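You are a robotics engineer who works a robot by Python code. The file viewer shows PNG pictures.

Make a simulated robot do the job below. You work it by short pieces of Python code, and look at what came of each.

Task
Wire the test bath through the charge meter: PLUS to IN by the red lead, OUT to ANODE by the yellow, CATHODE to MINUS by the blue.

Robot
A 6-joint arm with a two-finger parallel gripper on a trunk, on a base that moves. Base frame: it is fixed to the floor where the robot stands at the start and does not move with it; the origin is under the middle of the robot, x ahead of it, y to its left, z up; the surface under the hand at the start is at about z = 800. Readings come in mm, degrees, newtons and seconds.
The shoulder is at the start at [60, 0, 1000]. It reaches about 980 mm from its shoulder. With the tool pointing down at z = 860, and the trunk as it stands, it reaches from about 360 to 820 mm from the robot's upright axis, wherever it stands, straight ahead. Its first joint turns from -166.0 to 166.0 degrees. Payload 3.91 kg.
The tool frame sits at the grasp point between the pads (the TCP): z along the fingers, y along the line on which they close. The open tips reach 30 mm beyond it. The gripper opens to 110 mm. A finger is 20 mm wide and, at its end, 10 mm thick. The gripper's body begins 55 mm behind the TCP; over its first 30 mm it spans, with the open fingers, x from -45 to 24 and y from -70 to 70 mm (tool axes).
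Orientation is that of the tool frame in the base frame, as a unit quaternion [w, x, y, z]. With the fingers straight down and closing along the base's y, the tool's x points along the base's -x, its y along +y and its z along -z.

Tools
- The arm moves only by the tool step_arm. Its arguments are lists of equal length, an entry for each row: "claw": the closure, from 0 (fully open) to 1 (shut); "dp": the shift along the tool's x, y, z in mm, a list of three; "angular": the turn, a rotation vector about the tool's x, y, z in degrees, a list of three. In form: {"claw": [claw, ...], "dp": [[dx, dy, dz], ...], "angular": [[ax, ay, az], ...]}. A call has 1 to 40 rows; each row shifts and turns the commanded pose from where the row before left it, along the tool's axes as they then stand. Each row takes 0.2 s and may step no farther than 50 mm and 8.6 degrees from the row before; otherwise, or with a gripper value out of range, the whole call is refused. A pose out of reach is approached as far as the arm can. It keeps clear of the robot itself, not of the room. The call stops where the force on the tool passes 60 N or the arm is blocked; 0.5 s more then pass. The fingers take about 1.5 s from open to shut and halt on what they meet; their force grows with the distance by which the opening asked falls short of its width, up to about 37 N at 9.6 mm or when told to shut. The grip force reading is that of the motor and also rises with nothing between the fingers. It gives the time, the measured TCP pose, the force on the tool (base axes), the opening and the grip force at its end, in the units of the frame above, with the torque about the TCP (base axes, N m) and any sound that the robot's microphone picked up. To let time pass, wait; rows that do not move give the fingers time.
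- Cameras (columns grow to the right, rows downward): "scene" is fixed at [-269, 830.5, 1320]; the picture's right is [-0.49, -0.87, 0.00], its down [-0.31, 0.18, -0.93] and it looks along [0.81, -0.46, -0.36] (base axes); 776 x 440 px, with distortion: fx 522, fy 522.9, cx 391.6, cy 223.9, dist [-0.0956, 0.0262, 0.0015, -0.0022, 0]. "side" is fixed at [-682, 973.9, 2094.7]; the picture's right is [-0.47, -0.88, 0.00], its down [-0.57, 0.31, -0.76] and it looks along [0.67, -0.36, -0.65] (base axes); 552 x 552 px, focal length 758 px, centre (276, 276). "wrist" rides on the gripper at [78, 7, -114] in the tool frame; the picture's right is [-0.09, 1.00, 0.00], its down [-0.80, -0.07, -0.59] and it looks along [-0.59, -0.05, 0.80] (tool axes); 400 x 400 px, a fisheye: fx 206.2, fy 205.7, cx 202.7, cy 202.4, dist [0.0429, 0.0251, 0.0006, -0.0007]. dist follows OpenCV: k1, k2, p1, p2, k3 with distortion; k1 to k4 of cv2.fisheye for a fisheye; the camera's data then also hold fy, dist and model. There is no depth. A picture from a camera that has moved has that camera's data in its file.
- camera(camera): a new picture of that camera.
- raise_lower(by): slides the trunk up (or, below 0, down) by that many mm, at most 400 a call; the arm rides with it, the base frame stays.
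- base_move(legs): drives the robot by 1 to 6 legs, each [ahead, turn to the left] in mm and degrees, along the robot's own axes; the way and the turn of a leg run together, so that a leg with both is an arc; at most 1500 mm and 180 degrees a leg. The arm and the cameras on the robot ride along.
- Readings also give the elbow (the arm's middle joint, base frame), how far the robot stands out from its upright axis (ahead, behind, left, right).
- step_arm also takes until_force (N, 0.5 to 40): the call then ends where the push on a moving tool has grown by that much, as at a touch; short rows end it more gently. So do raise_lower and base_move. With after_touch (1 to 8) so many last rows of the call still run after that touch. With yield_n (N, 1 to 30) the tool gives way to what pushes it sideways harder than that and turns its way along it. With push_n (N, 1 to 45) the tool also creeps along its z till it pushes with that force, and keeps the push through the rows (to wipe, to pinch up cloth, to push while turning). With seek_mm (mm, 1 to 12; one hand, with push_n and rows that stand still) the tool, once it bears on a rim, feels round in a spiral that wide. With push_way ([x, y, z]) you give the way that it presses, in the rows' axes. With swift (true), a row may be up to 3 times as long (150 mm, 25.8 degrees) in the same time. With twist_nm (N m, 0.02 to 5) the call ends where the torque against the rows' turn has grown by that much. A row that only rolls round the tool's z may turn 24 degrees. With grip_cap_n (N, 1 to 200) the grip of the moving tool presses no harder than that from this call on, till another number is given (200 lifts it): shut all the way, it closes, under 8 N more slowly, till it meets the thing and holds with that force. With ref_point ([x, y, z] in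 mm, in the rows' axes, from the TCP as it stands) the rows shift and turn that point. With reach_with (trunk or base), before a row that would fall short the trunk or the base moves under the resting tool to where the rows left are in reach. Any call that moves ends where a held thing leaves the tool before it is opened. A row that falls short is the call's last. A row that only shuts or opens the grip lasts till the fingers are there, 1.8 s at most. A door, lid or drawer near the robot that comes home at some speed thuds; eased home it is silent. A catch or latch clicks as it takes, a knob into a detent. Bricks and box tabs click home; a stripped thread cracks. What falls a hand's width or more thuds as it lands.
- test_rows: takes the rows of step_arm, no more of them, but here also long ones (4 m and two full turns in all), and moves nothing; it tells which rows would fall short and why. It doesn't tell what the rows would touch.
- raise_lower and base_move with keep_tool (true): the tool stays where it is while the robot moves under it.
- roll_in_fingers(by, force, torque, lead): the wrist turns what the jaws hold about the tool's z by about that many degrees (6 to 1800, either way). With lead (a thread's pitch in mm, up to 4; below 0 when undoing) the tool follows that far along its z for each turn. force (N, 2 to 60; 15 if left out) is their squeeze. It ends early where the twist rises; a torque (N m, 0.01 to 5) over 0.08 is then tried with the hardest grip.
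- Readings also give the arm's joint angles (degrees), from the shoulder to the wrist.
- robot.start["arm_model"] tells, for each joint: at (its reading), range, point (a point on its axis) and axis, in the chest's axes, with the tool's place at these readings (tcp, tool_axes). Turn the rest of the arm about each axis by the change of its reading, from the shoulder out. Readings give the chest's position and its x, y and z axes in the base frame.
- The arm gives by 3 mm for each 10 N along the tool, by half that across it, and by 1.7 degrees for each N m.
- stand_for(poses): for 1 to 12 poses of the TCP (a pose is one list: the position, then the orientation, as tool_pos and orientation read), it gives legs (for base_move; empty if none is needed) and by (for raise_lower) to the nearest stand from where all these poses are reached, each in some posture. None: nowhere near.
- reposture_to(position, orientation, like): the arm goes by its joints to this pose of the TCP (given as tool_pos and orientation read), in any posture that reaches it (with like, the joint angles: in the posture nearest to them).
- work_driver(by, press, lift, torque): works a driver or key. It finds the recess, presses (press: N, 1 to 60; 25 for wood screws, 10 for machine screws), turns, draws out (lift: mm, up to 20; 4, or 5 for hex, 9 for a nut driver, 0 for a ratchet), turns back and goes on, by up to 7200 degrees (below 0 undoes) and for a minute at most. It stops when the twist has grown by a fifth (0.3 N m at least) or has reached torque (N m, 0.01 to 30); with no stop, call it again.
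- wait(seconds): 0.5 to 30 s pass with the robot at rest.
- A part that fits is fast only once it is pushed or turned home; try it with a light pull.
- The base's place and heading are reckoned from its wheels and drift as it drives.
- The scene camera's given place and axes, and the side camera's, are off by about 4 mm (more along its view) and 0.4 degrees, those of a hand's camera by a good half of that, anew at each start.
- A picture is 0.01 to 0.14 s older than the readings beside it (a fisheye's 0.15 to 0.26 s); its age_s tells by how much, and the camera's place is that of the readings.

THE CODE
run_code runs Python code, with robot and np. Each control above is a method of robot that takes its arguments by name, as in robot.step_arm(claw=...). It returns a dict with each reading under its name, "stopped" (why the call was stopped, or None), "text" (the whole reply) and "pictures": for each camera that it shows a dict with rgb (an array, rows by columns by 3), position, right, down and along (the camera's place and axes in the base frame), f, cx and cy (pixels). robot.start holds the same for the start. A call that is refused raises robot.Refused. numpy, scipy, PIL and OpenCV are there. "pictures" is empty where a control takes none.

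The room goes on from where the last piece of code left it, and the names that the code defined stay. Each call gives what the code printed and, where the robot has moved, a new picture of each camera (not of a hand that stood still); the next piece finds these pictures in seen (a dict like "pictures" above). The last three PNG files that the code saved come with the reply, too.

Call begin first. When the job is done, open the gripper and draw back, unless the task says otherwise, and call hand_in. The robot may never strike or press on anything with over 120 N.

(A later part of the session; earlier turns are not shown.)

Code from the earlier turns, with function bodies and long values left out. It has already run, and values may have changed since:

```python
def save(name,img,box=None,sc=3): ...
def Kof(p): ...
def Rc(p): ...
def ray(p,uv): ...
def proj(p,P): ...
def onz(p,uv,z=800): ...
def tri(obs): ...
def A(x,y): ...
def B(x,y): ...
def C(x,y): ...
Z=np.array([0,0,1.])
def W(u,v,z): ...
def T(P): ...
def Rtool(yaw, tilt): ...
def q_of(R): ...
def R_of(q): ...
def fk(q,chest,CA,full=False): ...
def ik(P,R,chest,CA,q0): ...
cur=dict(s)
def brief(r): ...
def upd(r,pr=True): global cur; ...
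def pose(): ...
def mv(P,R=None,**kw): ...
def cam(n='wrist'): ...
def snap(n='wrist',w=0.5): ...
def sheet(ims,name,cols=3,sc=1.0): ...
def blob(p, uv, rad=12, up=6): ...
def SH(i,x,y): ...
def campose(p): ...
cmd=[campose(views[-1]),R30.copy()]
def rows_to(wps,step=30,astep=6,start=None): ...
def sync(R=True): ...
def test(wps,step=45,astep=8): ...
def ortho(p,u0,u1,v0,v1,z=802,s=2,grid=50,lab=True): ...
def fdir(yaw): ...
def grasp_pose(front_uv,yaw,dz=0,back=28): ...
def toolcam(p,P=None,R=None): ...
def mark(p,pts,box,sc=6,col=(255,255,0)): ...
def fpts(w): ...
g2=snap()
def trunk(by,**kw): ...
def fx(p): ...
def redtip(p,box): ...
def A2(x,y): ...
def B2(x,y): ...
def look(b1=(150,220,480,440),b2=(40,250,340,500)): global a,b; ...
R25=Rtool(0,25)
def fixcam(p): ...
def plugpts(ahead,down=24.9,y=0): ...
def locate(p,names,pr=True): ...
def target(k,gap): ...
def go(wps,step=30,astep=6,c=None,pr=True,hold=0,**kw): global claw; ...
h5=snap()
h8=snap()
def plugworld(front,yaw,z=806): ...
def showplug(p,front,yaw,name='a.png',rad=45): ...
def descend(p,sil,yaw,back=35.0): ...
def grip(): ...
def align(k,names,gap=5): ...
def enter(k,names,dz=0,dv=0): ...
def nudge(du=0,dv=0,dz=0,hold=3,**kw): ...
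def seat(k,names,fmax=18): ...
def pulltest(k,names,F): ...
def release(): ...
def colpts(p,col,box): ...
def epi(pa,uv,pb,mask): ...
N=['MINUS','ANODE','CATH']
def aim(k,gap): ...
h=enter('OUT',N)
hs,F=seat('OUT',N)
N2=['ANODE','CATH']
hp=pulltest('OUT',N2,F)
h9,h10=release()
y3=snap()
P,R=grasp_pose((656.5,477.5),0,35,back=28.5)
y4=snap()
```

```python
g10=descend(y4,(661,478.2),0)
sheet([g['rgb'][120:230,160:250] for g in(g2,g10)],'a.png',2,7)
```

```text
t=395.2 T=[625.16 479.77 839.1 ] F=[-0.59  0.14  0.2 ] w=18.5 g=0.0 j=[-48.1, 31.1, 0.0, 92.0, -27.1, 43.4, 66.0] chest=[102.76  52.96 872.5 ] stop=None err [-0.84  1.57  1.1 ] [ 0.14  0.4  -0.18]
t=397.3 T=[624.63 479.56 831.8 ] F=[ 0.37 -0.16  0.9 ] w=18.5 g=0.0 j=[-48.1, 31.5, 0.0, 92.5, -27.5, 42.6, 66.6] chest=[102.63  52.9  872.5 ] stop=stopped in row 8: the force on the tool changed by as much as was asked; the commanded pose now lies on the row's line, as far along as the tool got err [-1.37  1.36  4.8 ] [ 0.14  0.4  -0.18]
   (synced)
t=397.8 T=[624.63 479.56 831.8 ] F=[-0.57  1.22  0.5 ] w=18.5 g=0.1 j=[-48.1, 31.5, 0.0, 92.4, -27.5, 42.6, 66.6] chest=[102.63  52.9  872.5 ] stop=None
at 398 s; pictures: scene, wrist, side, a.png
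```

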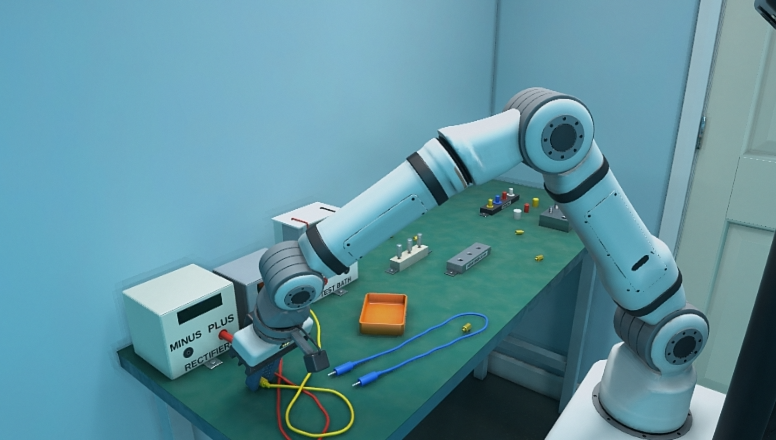

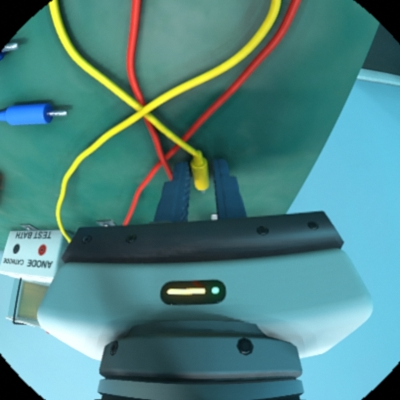

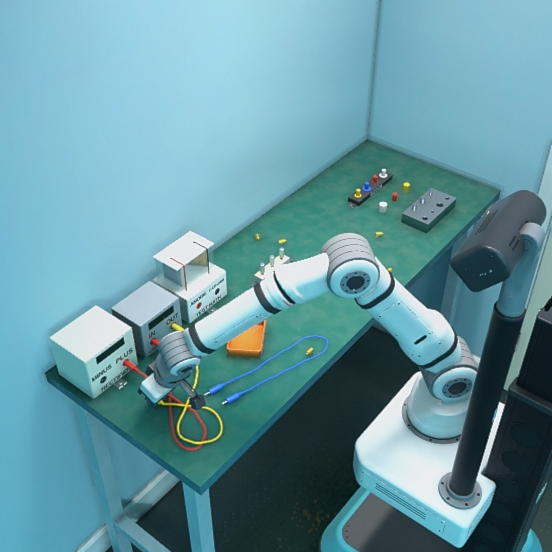

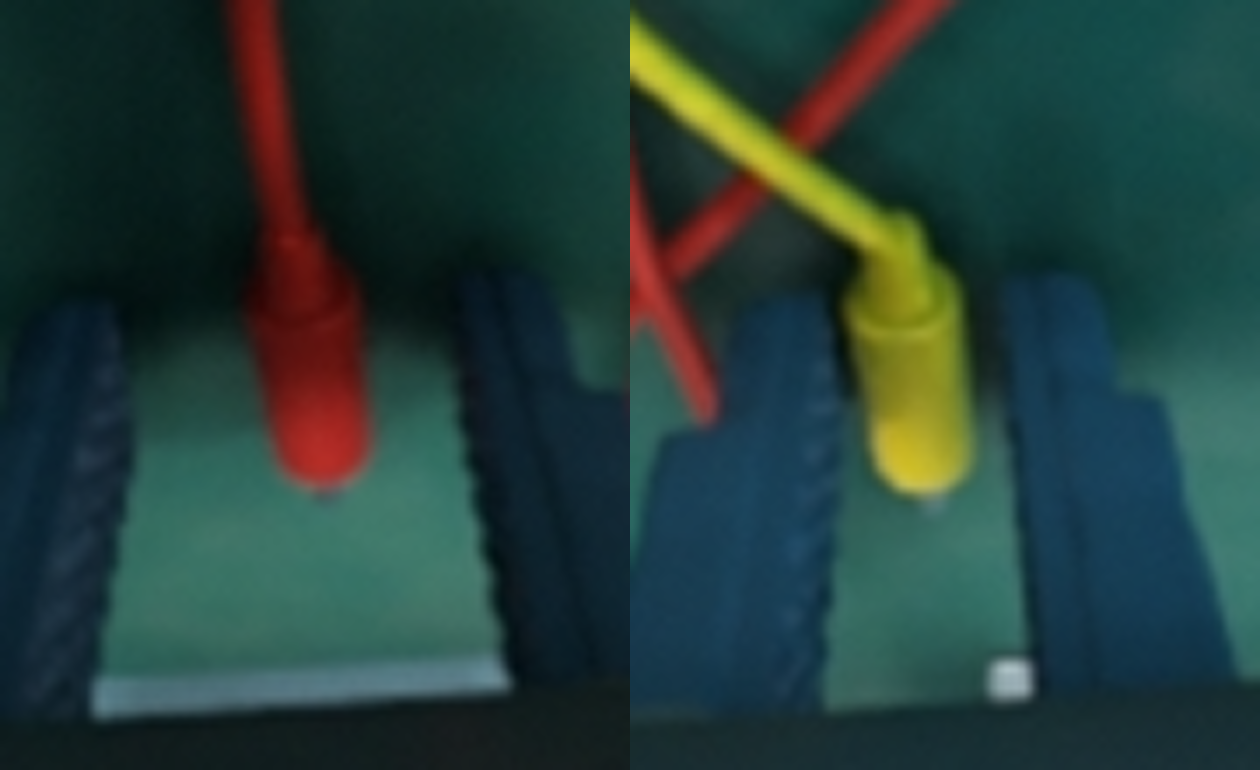

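```python
g11=grip()
go([(cmd[0]+Z*40,None)],step=8)
go([(W(610,465,950),R25),(W(595,450,1050),Rtool(0,30)),(W(600,440,1130),Rtool(0,35))],step=10)
upd(robot.wait(seconds=1))
look((130,100,480,440),(60,180,340,510))
```

```text
t=399.7 T=[625.05 480.03 832.2 ] F=[-0.2   1.06  0.1 ] w=11.2 g=36.5 j=[-48.0, 31.4, 0.0, 92.4, -27.5, 42.7, 66.5] chest=[102.63  52.9  872.5 ] stop=None err [ 0.42  0.47 -0.3 ] [ 0.14  0.4  -0.18]
   >> ['mean force: [-0.25, -0.11, 0.11]']
t=401.6 T=[625.57 478.18 871.6 ] F=[-0.76 -0.76 -1.1 ] w=11.2 g=37.1 j=[-48.0, 29.0, 0.0, 89.8, -25.2, 47.3, 63.3] chest=[102.63  52.9  872.5 ] stop=None err [ 0.94 -1.38 -0.9 ] [ 0.14  0.4  -0.18]
t=407.8 T=[ 602.33  439.81 1129.7 ] F=[ 0.12  0.28 -0.9 ] w=11.2 g=36.7 j=[-49.8, 14.1, 0.0, 74.4, -27.9, 69.9, 54.6] chest=[102.67  53.   872.5 ] stop=None err [ 2.33 -0.19 -0.3 ] [-0.04  0.2  -0.34]
t=408.9 T=[ 601.45  440.3  1130.5 ] F=[ 0.5 -0.1 -0.3] w=11.2 g=37.0 j=[-49.8, 14.1, 0.0, 74.2, -27.8, 70.0, 54.5] chest=[102.63  52.9  872.5 ] stop=None
at 409 s; pictures: scene, wrist, side, a.png, b.png
```

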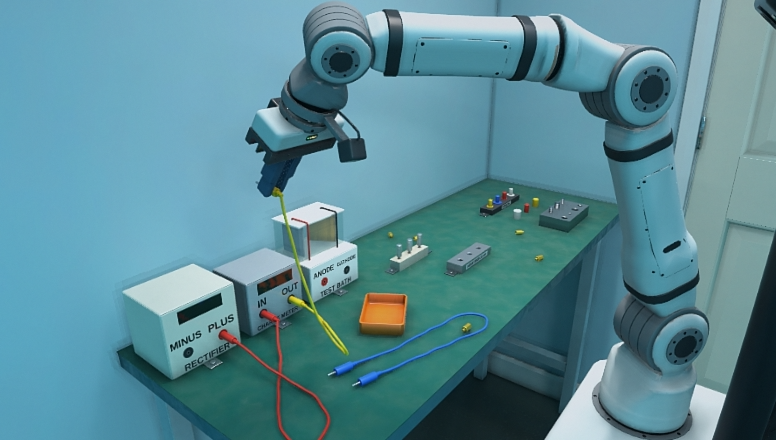

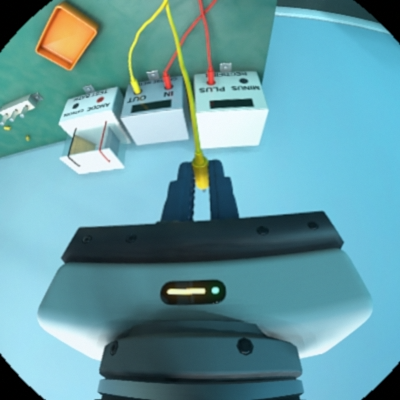

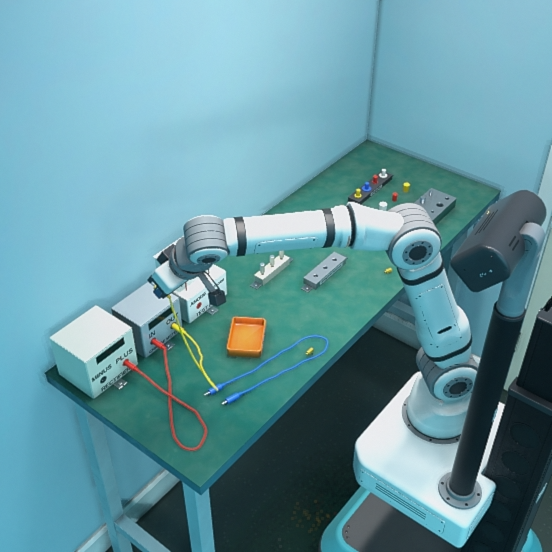

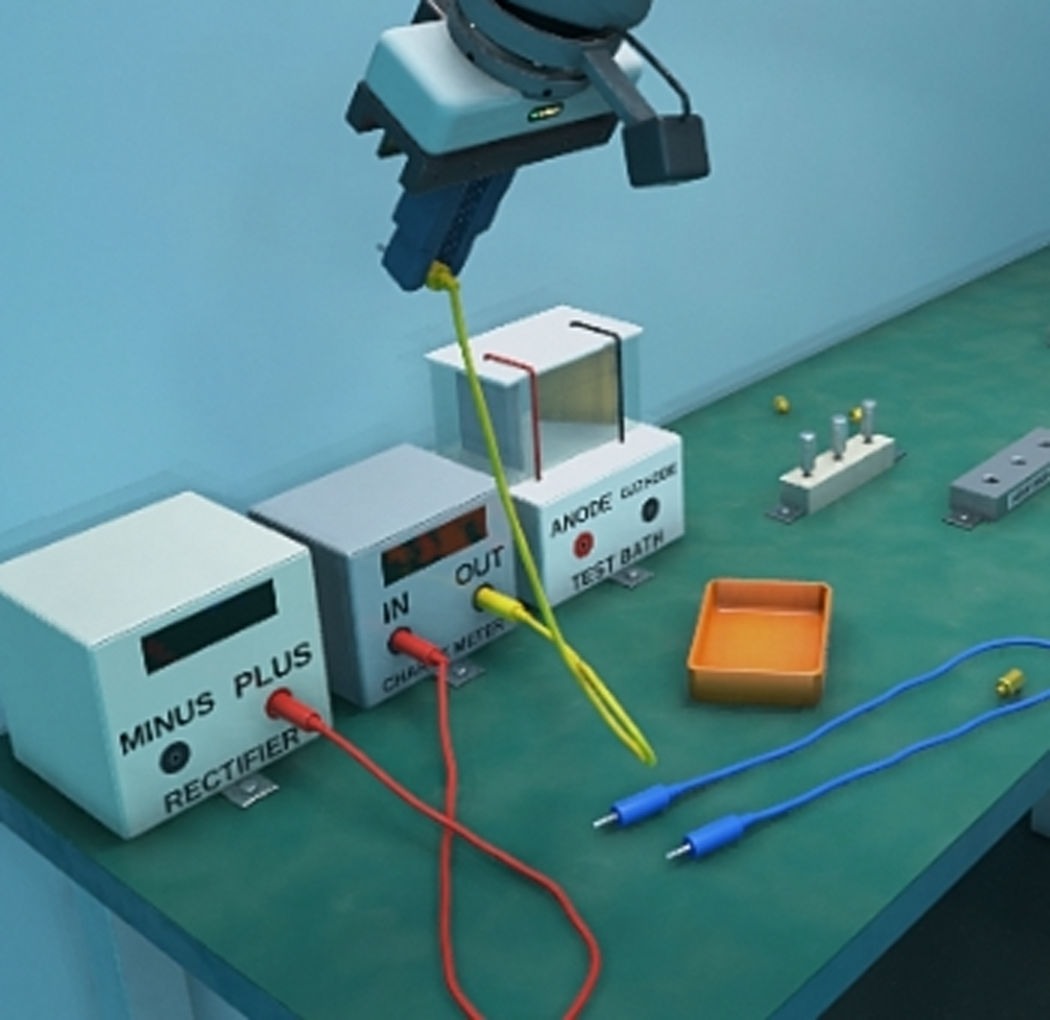

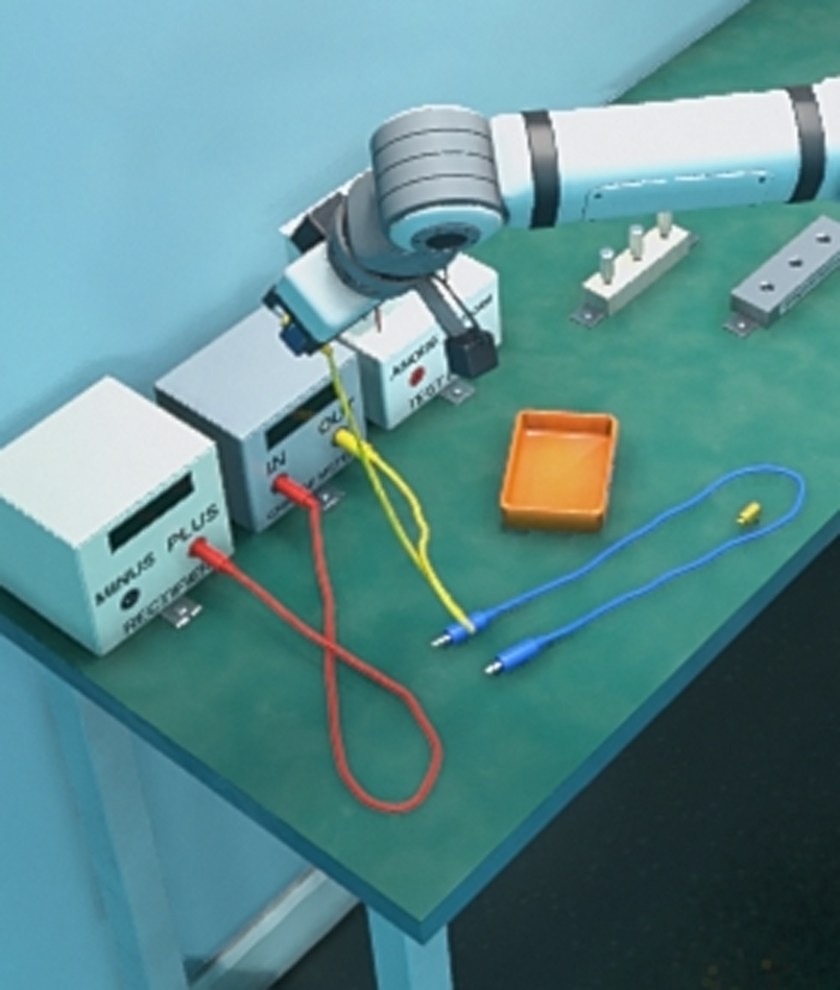

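```python
trunk(130)
upd(robot.wait(seconds=1))
look((130,0,480,440),(60,100,340,510))
```

```text
t=411.1 T=[ 601.58  439.59 1260.4 ] F=[ 0.03 -0.45 -0.4 ] w=11.2 g=37.0 j=[-49.8, 14.1, 0.0, 74.3, -27.8, 70.0, 54.5] chest=[ 102.16   53.32 1002.6 ] stop=None err [ 1.58 -0.41  0.4 ]
t=412.1 T=[ 601.58  439.59 1260.5 ] F=[-0.25 -0.33 -1.1 ] w=11.2 g=36.8 j=[-49.8, 14.1, 0.0, 74.3, -27.8, 70.1, 54.5] chest=[ 102.16   53.32 1002.6 ] stop=None
at 412 s; pictures: scene, wrist, side, a.png, b.png
```

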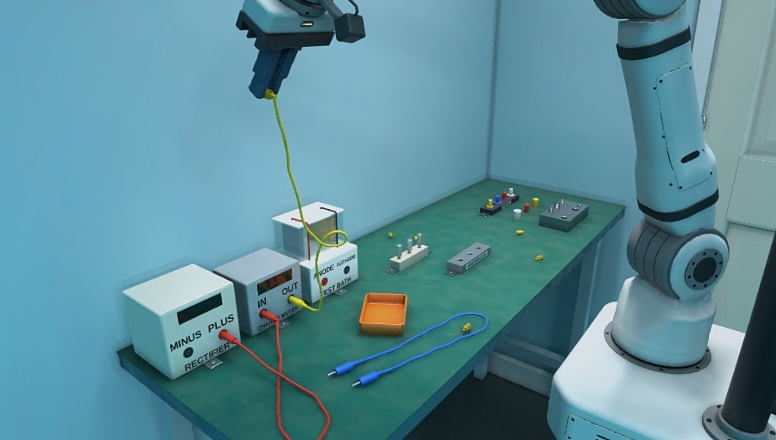

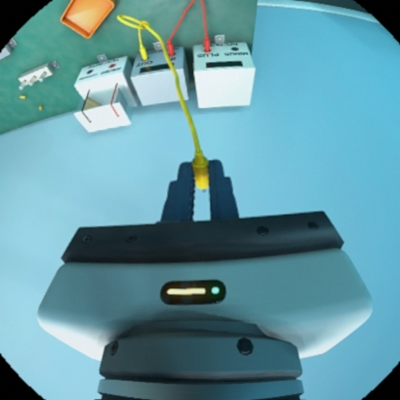

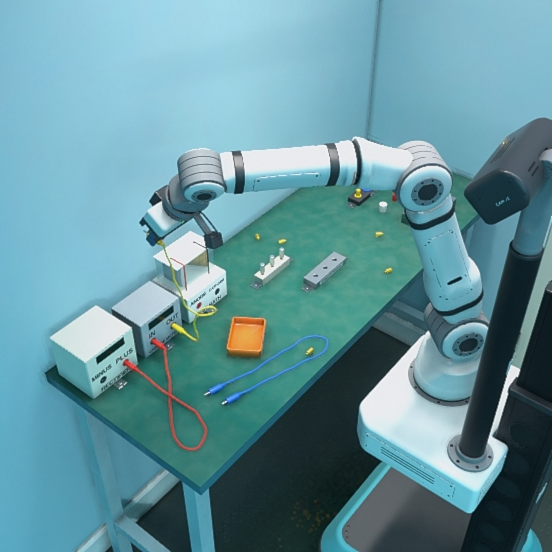

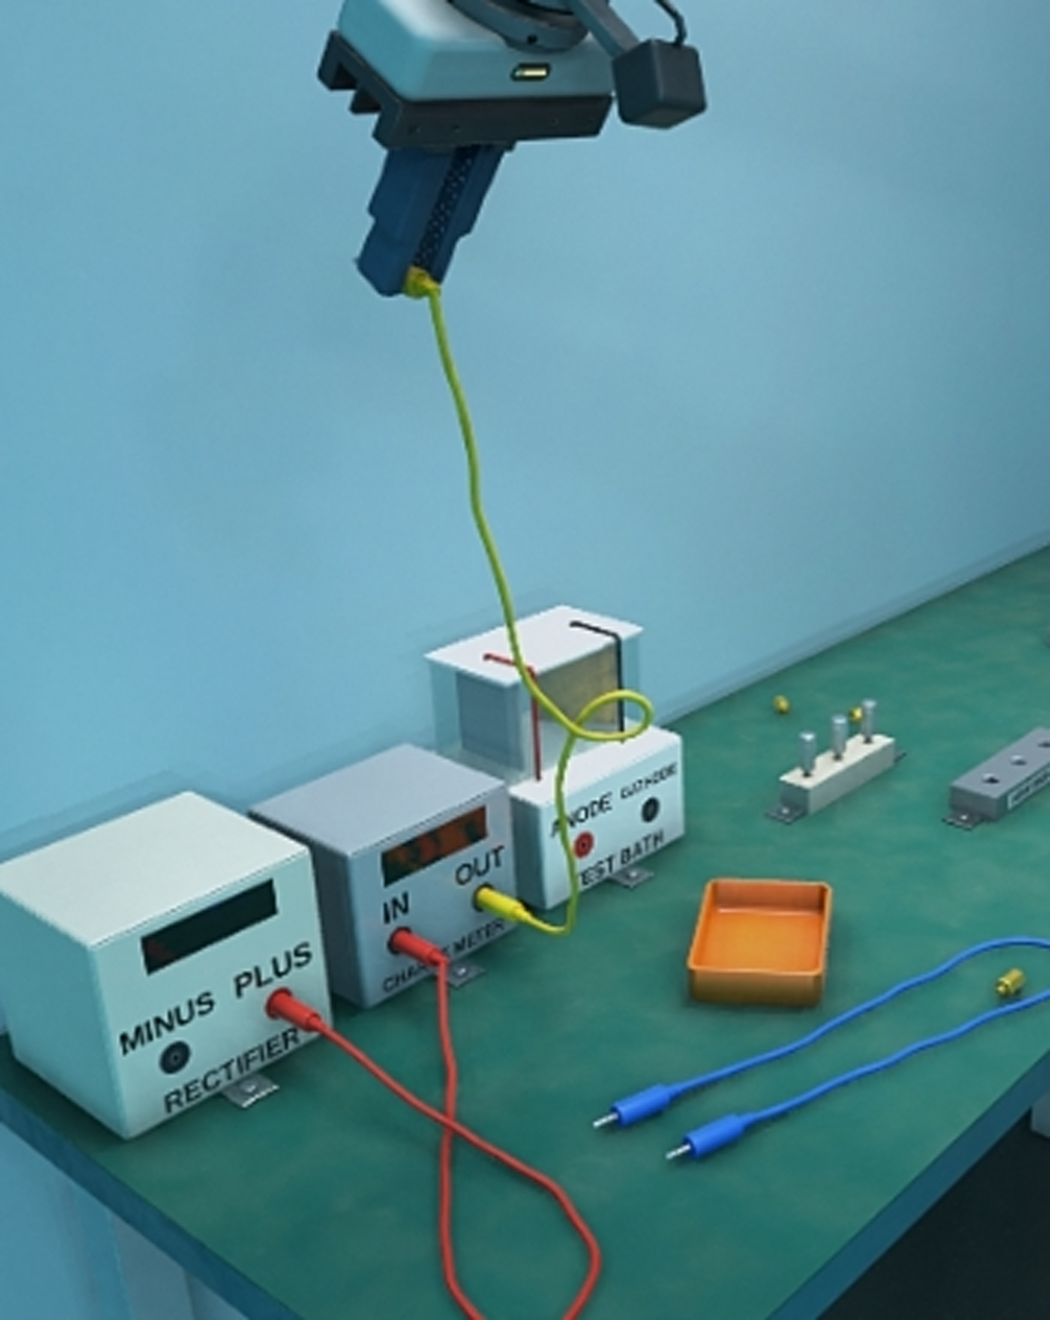

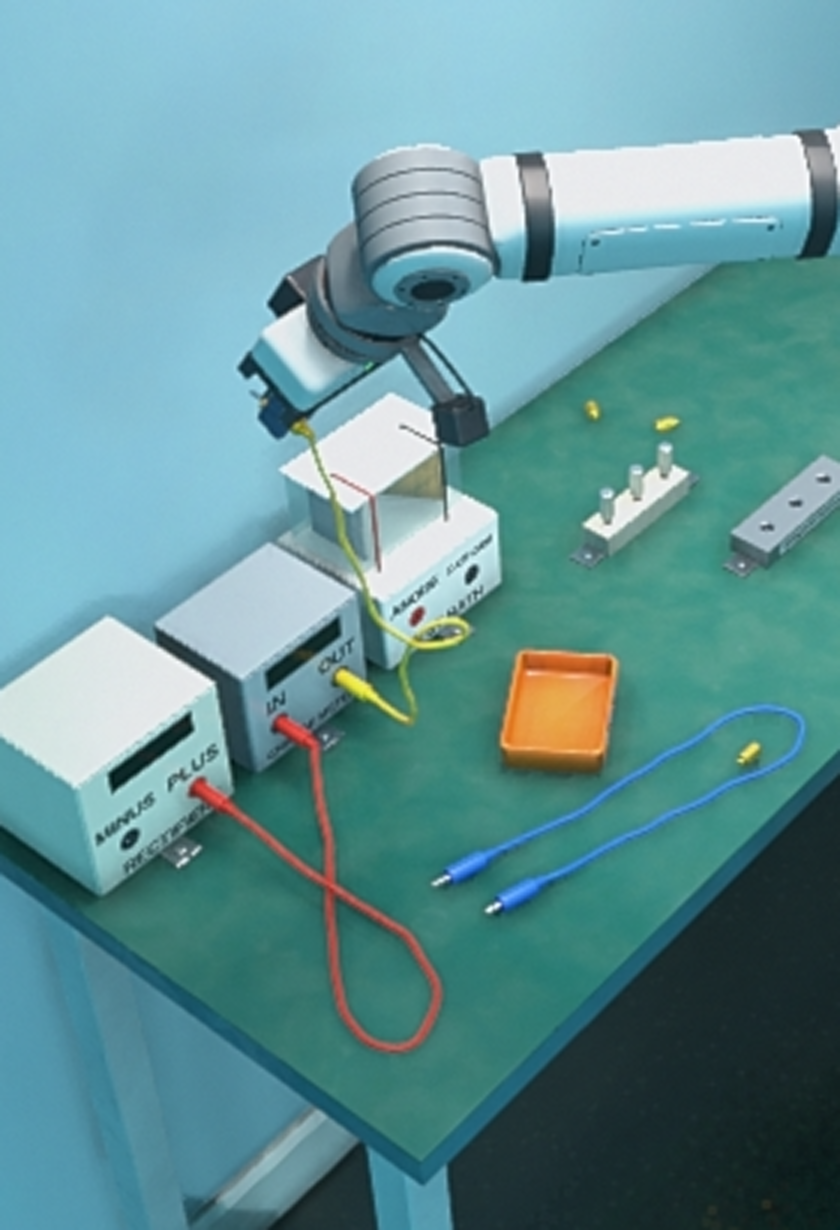

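```python
trunk(-130)
go([(W(620,490,1060),Rtool(0,30)),(W(650,480,970),R25)],step=10)
upd(robot.wait(seconds=1))
look((130,200,480,440),(60,250,340,510))
```

```text
t=414.2 T=[ 603.05  439.72 1130.6 ] F=[ 0.81 -0.13  0.4 ] w=11.2 g=37.3 j=[-49.8, 14.1, 0.0, 74.4, -27.9, 69.8, 54.6] chest=[103.03  53.6  873.5 ] stop=None err [ 3.05 -0.28  0.6 ]
t=418.5 T=[650.42 480.67 971.3 ] F=[-0.12  0.49 -0.7 ] w=11.2 g=37.1 j=[-46.3, 27.5, 0.0, 76.7, -20.7, 60.0, 54.6] chest=[103.03  53.6  873.5 ] stop=None err [0.42 0.67 1.3 ] [ 0.07  0.26 -0.05]
t=419.5 T=[650.37 480.8  971.5 ] F=[ 0.51 -0.33 -0.7 ] w=11.2 g=36.9 j=[-46.3, 27.5, 0.0, 76.6, -20.7, 60.0, 54.6] chest=[103.    53.51 873.5 ] stop=None
at 420 s; pictures: scene, wrist, side, a.png, b.png
```

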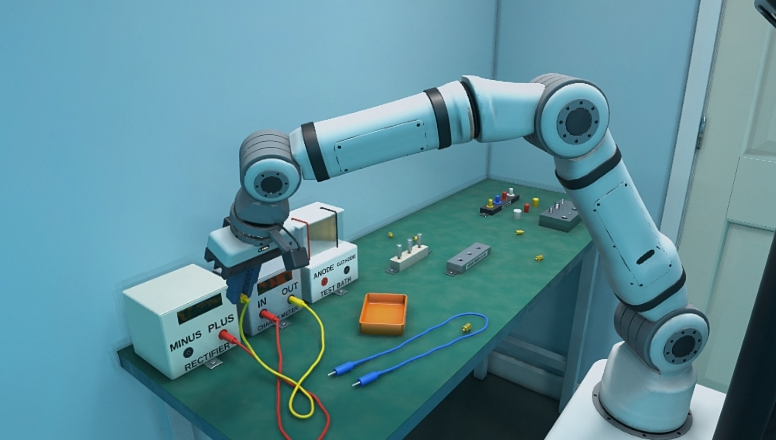

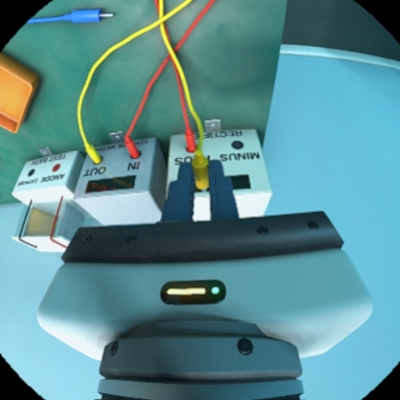

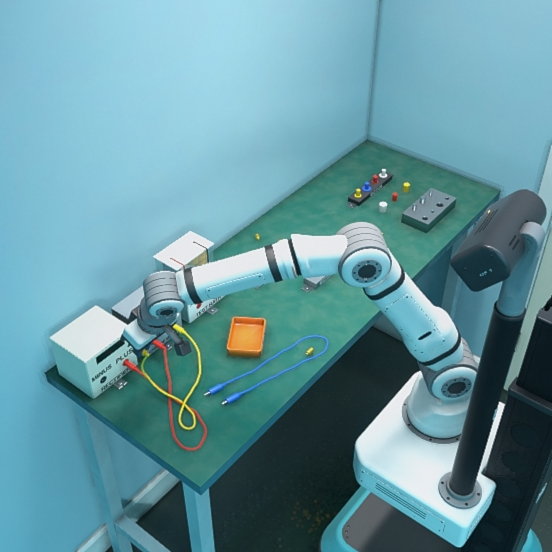

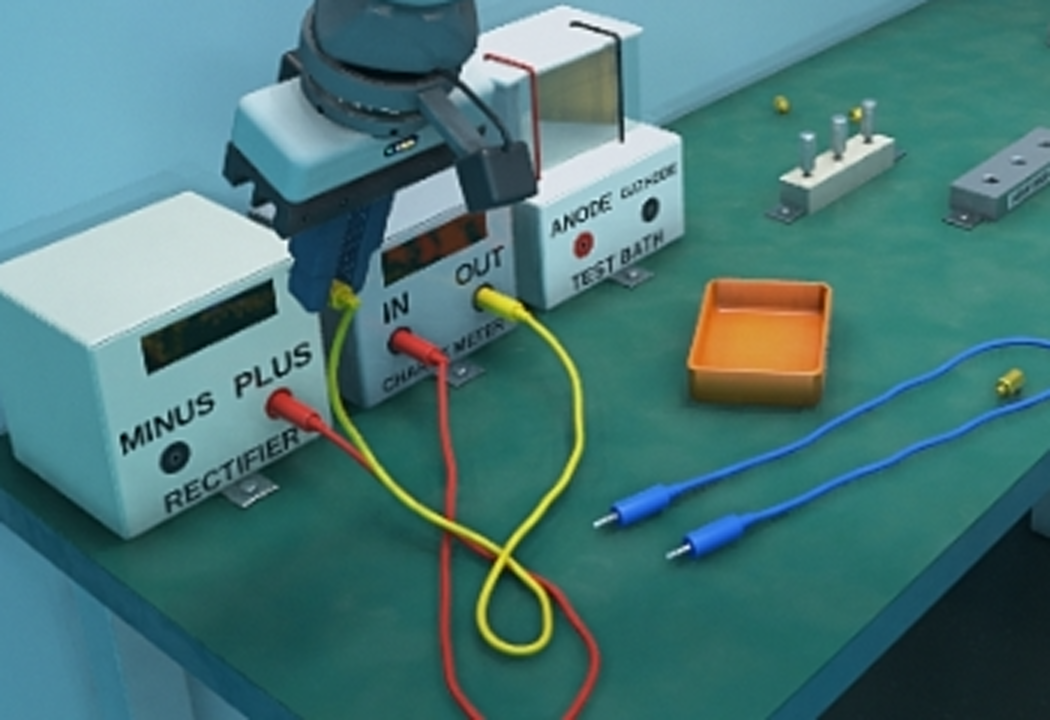

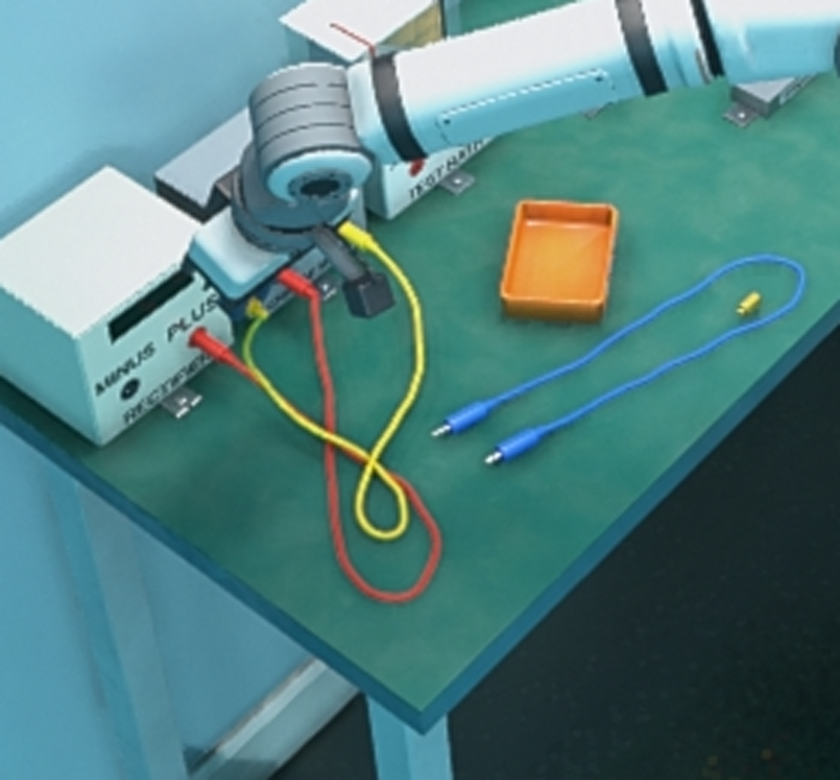

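```python
go([(W(685,420,935),R25),(W(690,300,915),R25)],step=8)
go([(W(688,230,885),R25)],step=8)
upd(robot.wait(seconds=1))
look((130,200,500,440),(60,250,340,510))
```

```text
t=425.1 T=[691.07 298.51 914.2 ] F=[0.14 0.59 0.4 ] w=11.2 g=36.8 j=[-28.6, 18.4, 0.0, 99.6, -18.0, 41.4, 40.3] chest=[102.96  53.42 873.5 ] stop=None err [ 1.07 -1.49 -0.8 ] [ 0.12  0.05 -0.06]
t=427.5 T=[691.24 231.08 886.7 ] F=[-0.3 -0.2  0.1] w=11.2 g=36.9 j=[-21.3, 16.3, 0.0, 107.6, -16.3, 34.0, 33.5] chest=[103.    53.51 873.5 ] stop=None err [3.24 1.08 1.7 ] [ 0.2   0.18 -0.08]
t=428.6 T=[691.35 230.82 886.3 ] F=[-0.24  0.97  0.1 ] w=11.2 g=37.5 j=[-21.3, 16.3, 0.0, 107.6, -16.3, 33.9, 33.5] chest=[103.    53.51 873.5 ] stop=None
at 429 s; pictures: scene, wrist, side, a.png, b.png
```

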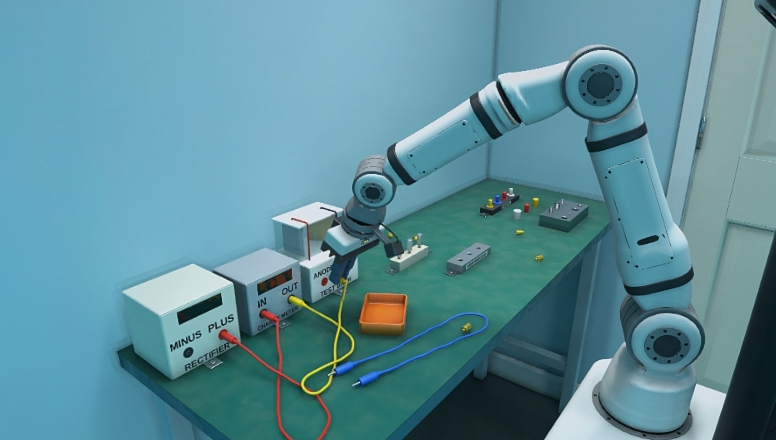

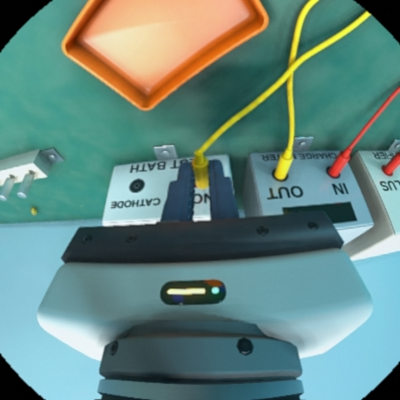

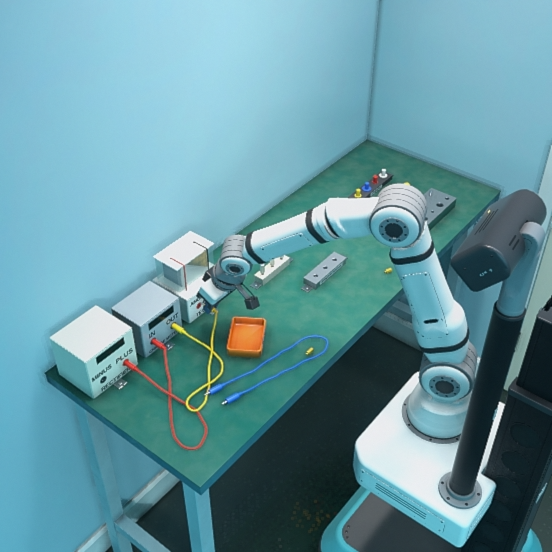

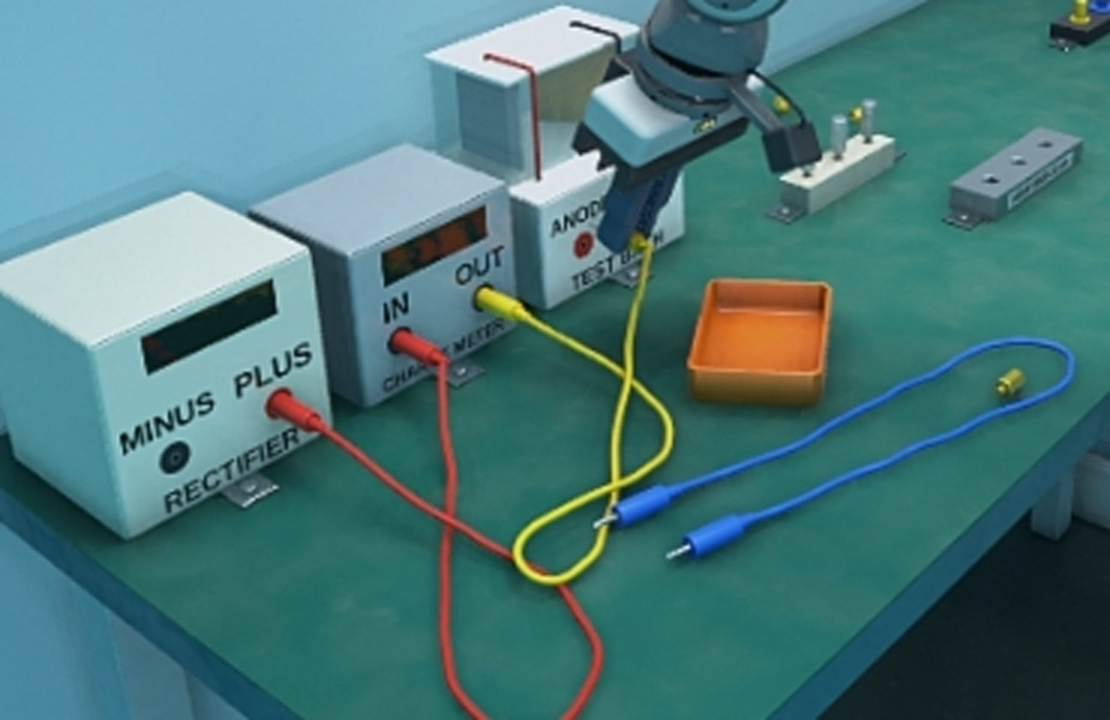

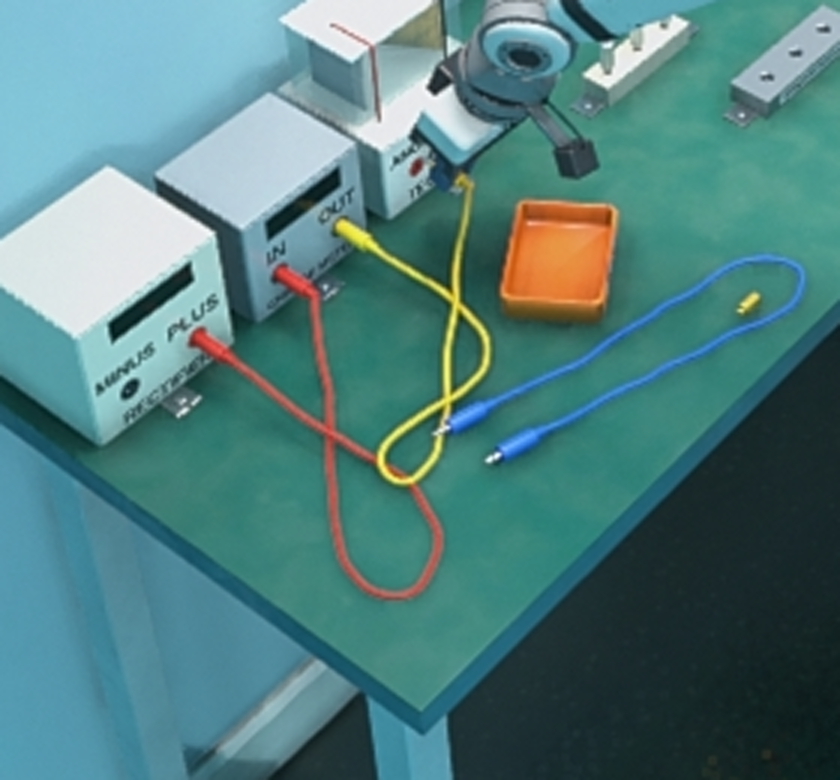

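```python
sync(False)
go([(aim('ANODE',16),R25)],step=6)
N=['CATH']
ha=align('ANODE',N,gap=6)
sheet([g['rgb'][140:215,175:230] for g in(h5,g11,ha)],'a.png',3,10)
```

```text
t=429.9 T=[687.97 221.06 861.6 ] F=[ 0.58  0.08 -1.1 ] w=11.2 g=36.9 j=[-20.5, 17.2, 0.0, 110.6, -17.6, 30.1, 34.3] chest=[103.13  53.56 873.5 ] stop=None err [-1.51 -0.82 -0.72] [ 0.2   0.18 -0.08]
read [689.04 221.04 861.3 ] fused [688.86 220.38 861.75] vision [689.01 220.32 862.08] res [-0.01  0.07] rot [ 0.16  0.2  -0.07]
   to go [10.47  1.57  0.24]
   >> ['mean force: [0.06, 0.33, -0.15]']
read [698.47 221.49 861.7 ] fused [698.9  220.56 861.17] vision [699.49 220.87 861.94] res [0.08 0.18] rot [ 0.11  0.21 -0.07]
   to go [-0.02  1.01  0.38]
   >> ['mean force: [0.07, -0.01, -0.07]']
read [699.65 221.97 862.3 ] fused [699.   221.82 861.77] vision [699.34 221.62 862.48] res [-0.03  0.15] rot [ 0.09  0.18 -0.06]
   to go [ 0.14  0.26 -0.16]
at 433 s; pictures: scene, wrist, side, a.png
```

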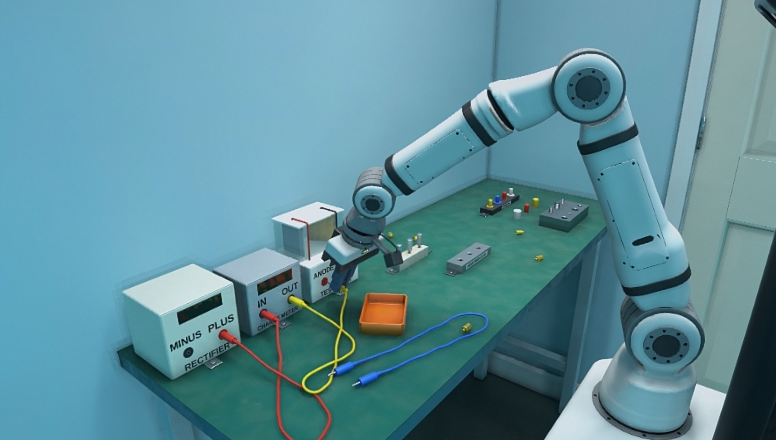

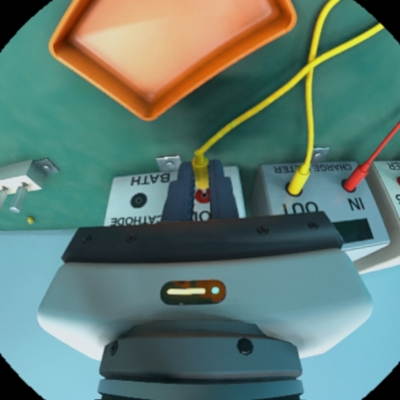

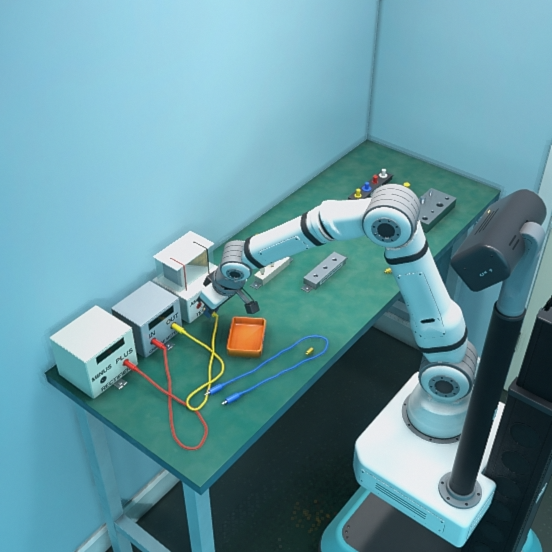

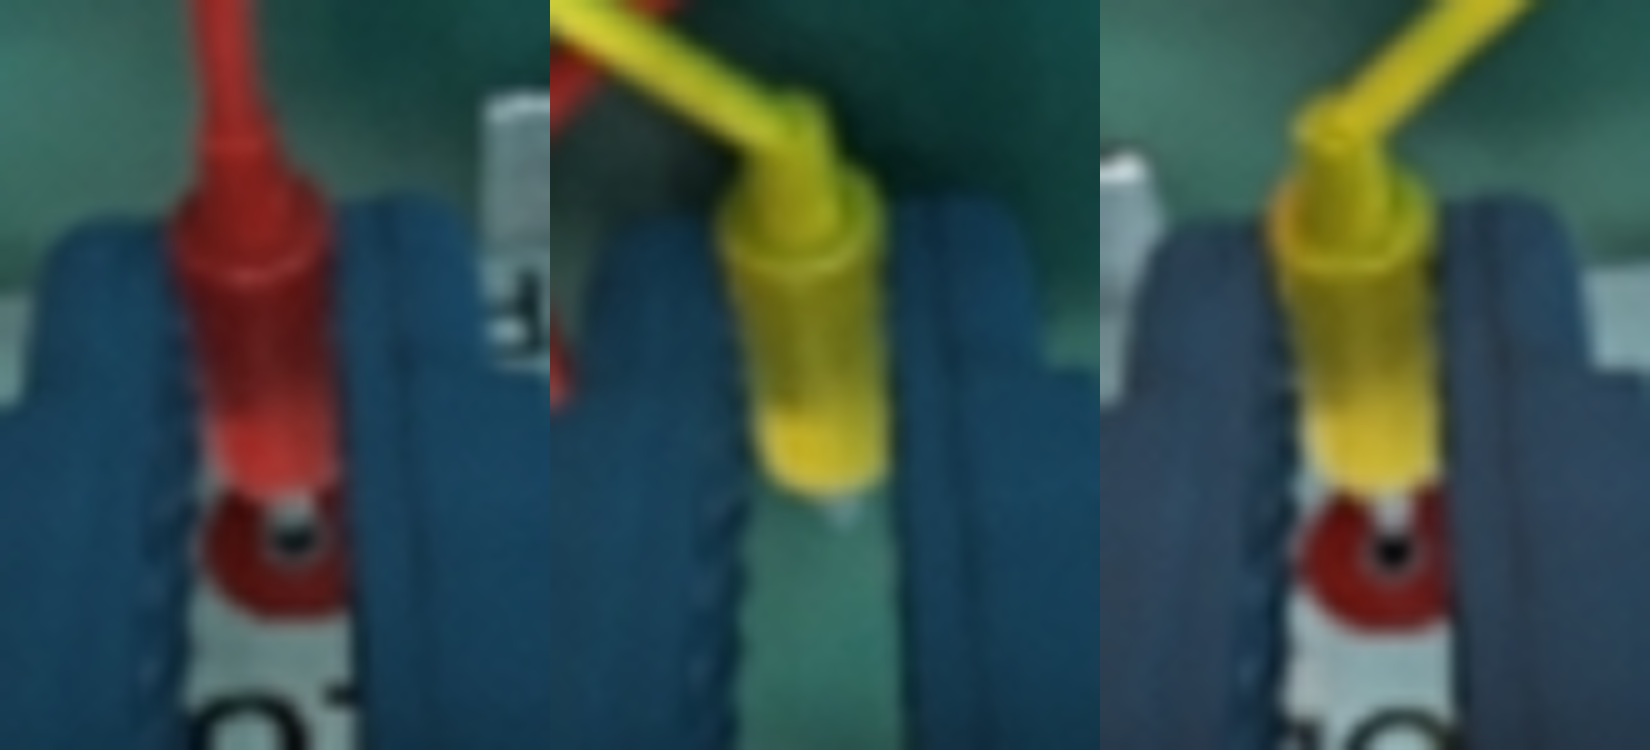

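```python
h=enter('ANODE',N)
dep=T(locate(h,N,False)-aim('ANODE',0))[0]
if dep>3.5:
    hs,F=seat('ANODE',N)
    sheet([g['rgb'][140:215,175:230] for g in(h8,h,hs)],'a.png',3,10)
else: save('a.png',h['rgb'],(165,130,245,215),9)
```

```text
t=436.8 T=[711.1  222.33 861.5 ] F=[ 2.55 -2.17  0.  ] w=11.2 g=37.0 j=[-19.9, 20.0, 0.0, 106.2, -17.0, 31.6, 33.3] chest=[103.27  53.39 873.5 ] stop=stopped in row 15: the force on the tool changed by as much as was asked; the commanded pose now lies on the row's line, as far along as the tool got err [-8.83 -2.13 -1.45] [0.53 0.23 0.33]
   (synced)
t=437.3 T=[711.06 222.23 861.5 ] F=[ 0.63 -2.87  0.8 ] w=11.2 g=36.8 j=[-19.8, 20.0, 0.0, 106.3, -17.0, 31.5, 33.0] chest=[103.05  53.38 873.5 ] stop=None [-0.05 -0.04 -0.12]
read [711.06 222.23 861.5 ] fused [711.55 222.03 861.79] vision [711.72 221.78 862.24] res [-0.04  0.09] rot [ 0.46  0.16 -0.03]
depth past contact [ 6.24 -0.11 -0.08]
   d=(1.5,-0.3,0.1) T=[711.24 222.16 861.6 ] F=[-2.69 -1.92  0.19] w=11.2  
   d=(1.5,-0.2,0.0) T=[711.77 221.61 862.4 ] F=[-3.4   0.25 -1.07] w=11.2  
   d=(1.5,0.0,-0.1) T=[713.62 222.12 862.2 ] F=[-4.   -0.69 -1.81] w=11.2  
   d=(1.5,-0.1,-0.2) T=[714.38 221.37 862.3 ] F=[-6.61 -2.01 -1.7 ] w=11.2  
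   d=(1.5,-0.2,-0.2) T=[714.47 222.09 862.  ] F=[-8.98 -0.56 -0.22] w=11.2  
   d=(1.5,-0.1,-0.0) T=[716.34 222.38 863.4 ] F=[-11.05  -0.5    0.44] w=11.2  
   d=(1.5,-0.1,0.0) T=[717.45 222.45 862.5 ] F=[-9.81 -0.27 -0.26] w=11.2  
   d=(1.5,-0.0,-0.0) T=[719.72 222.68 861.6 ] F=[-9.14  0.93  1.39] w=11.2 ['heard: snap'] 
   d=(1.5,0.1,0.1) T=[720.12 222.84 861.7 ] F=[-9.21 -0.5   0.17] w=11.2  
   d=(1.5,-0.1,0.0) T=[720.99 221.82 862.6 ] F=[-13.06  -0.15   0.6 ] w=11.2  
   d=(1.5,-0.0,0.1) T=[721.12 221.87 862.8 ] F=[-18.63  -1.28  -0.86] w=11.2  
read [721.12 221.87 862.8 ] fused [721.18 221.22 862.67] vision [721.26 221.34 862.7 ] res [0.02 0.01] rot [ 0.48  1.3  -0.22]
depth past contact [15.79 -0.54  0.38]
at 450 s; pictures: scene, wrist, side, a.png
```

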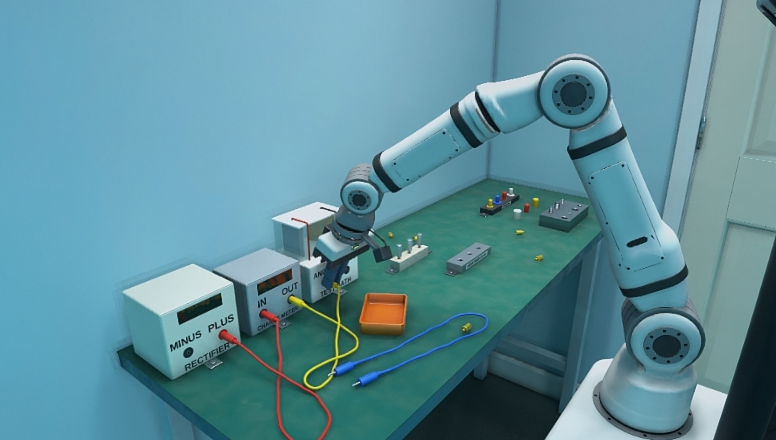

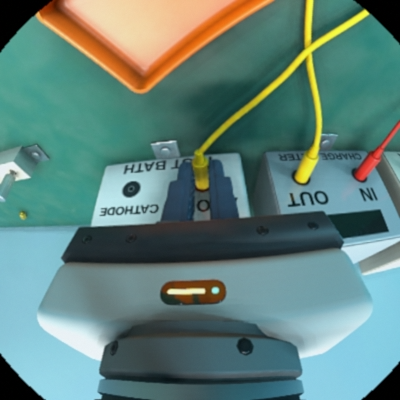

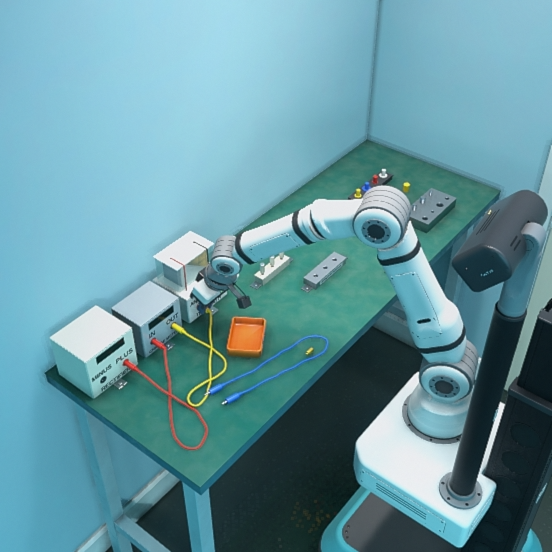

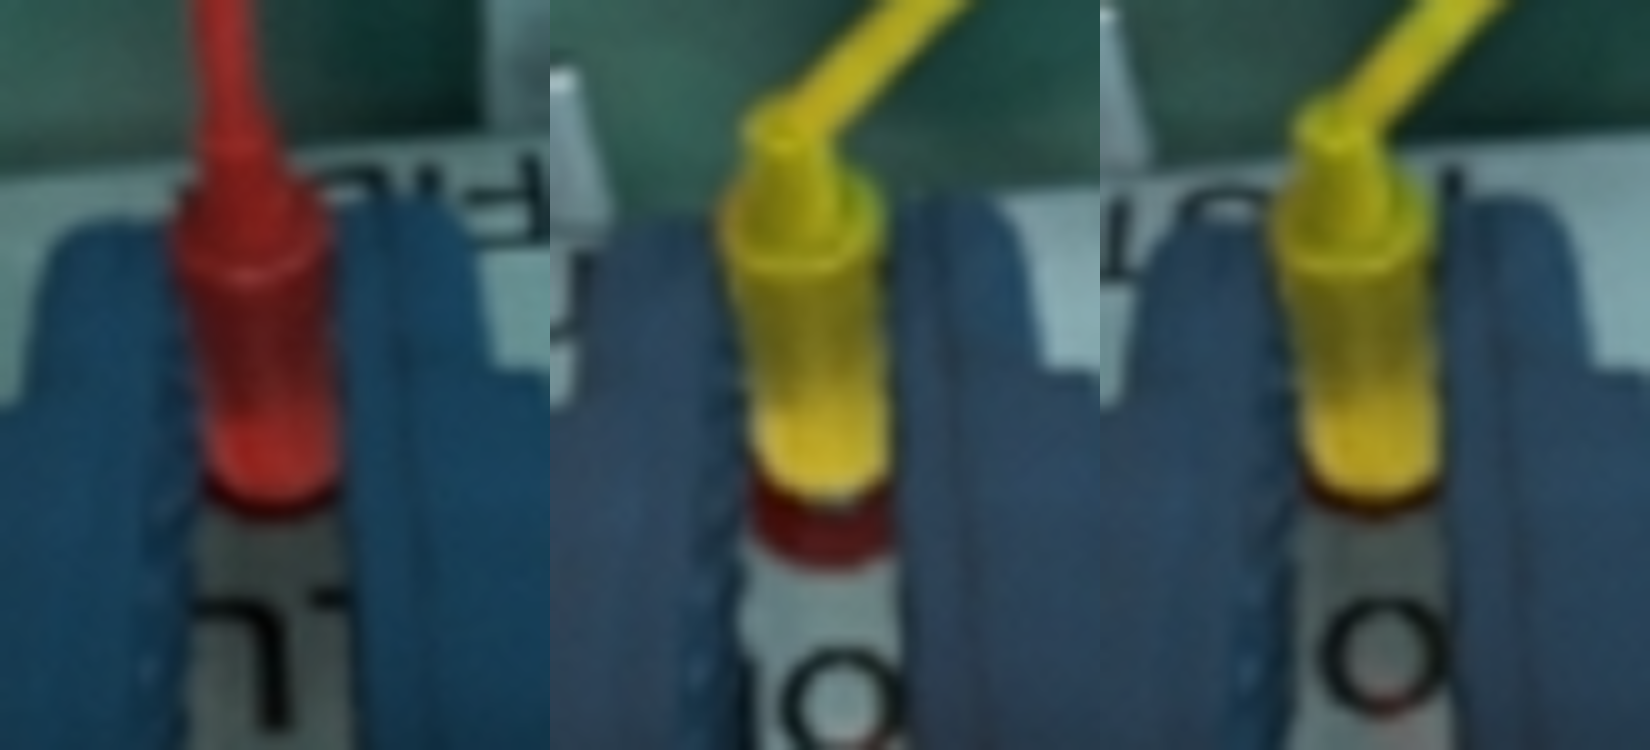

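```python
hp=pulltest('ANODE',N,F)
h9,h10=release()
sheet([g['rgb'][130:215,165:245] for g in (hp,h9,h10)],'c.png',3,7)
sync(True)
go([(W(640,260,990),Rtool(0,10)),(W(540,300,1000),Rtool(0,0))],step=30)
b0=snap()
save('a.png',ortho(fixcam(b0),400,720,60,590,z=804,s=2.6,grid=50),None,1)
```

```text
d=(-6.9,0.0,0.0) T=[720.67 221.85 862.2 ] F=[-0.95 -0.24 -0.36] w=11.2  
   d=(-0.8,0.0,0.0) T=[720.63 221.75 862.2 ] F=[-0.56 -0.36 -0.22] w=11.2  
   d=(-0.8,0.0,0.0) T=[720.63 221.75 862.1 ] F=[ 3.5  -0.49 -1.52] w=11.2  
read [720.63 221.75 862.1 ] fused [719.97 221.41 861.78] vision [720.31 221.46 862.25] res [0.02 0.1 ] rot [ 0.34  0.18 -0.18]
under pull: depth [14.83 -0.43 -0.07]
   d=(6.5,0.0,0.0) T=[720.9  221.86 862.5 ] F=[-11.86  -0.28   1.81] w=11.2  
   d=(-4.8,0.0,0.0) T=[720.76 221.81 862.3 ] F=[-0.81 -0.68 -2.21] w=11.2  
   >> ['mean force: [-0.16, 0.12, -0.49]']
t=460.7 T=[695.19 223.75 909.  ] F=[-1.27  0.32  0.8 ] w=29.3 g=0.0 j=[-20.5, 15.2, 0.0, 105.5, -14.6, 37.0, 30.7] chest=[102.35  53.78 873.  ] stop=None err [-0.61  2.42  2.65] [ 0.16  0.29 -0.18]
t=463.2 T=[540.95 299.55 997.4 ] F=[-0.53  0.55 -0.8 ] w=29.3 g=0.1 j=[-32.5, 6.7, 0.0, 99.0, -0.1, 74.4, 33.0] chest=[102.44  53.74 873.  ] stop=None err [ 0.95 -0.45 -2.6 ] [ 0.11  0.02 -0.07]
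at 464 s; pictures: scene, wrist, side, c.png, a.png
```

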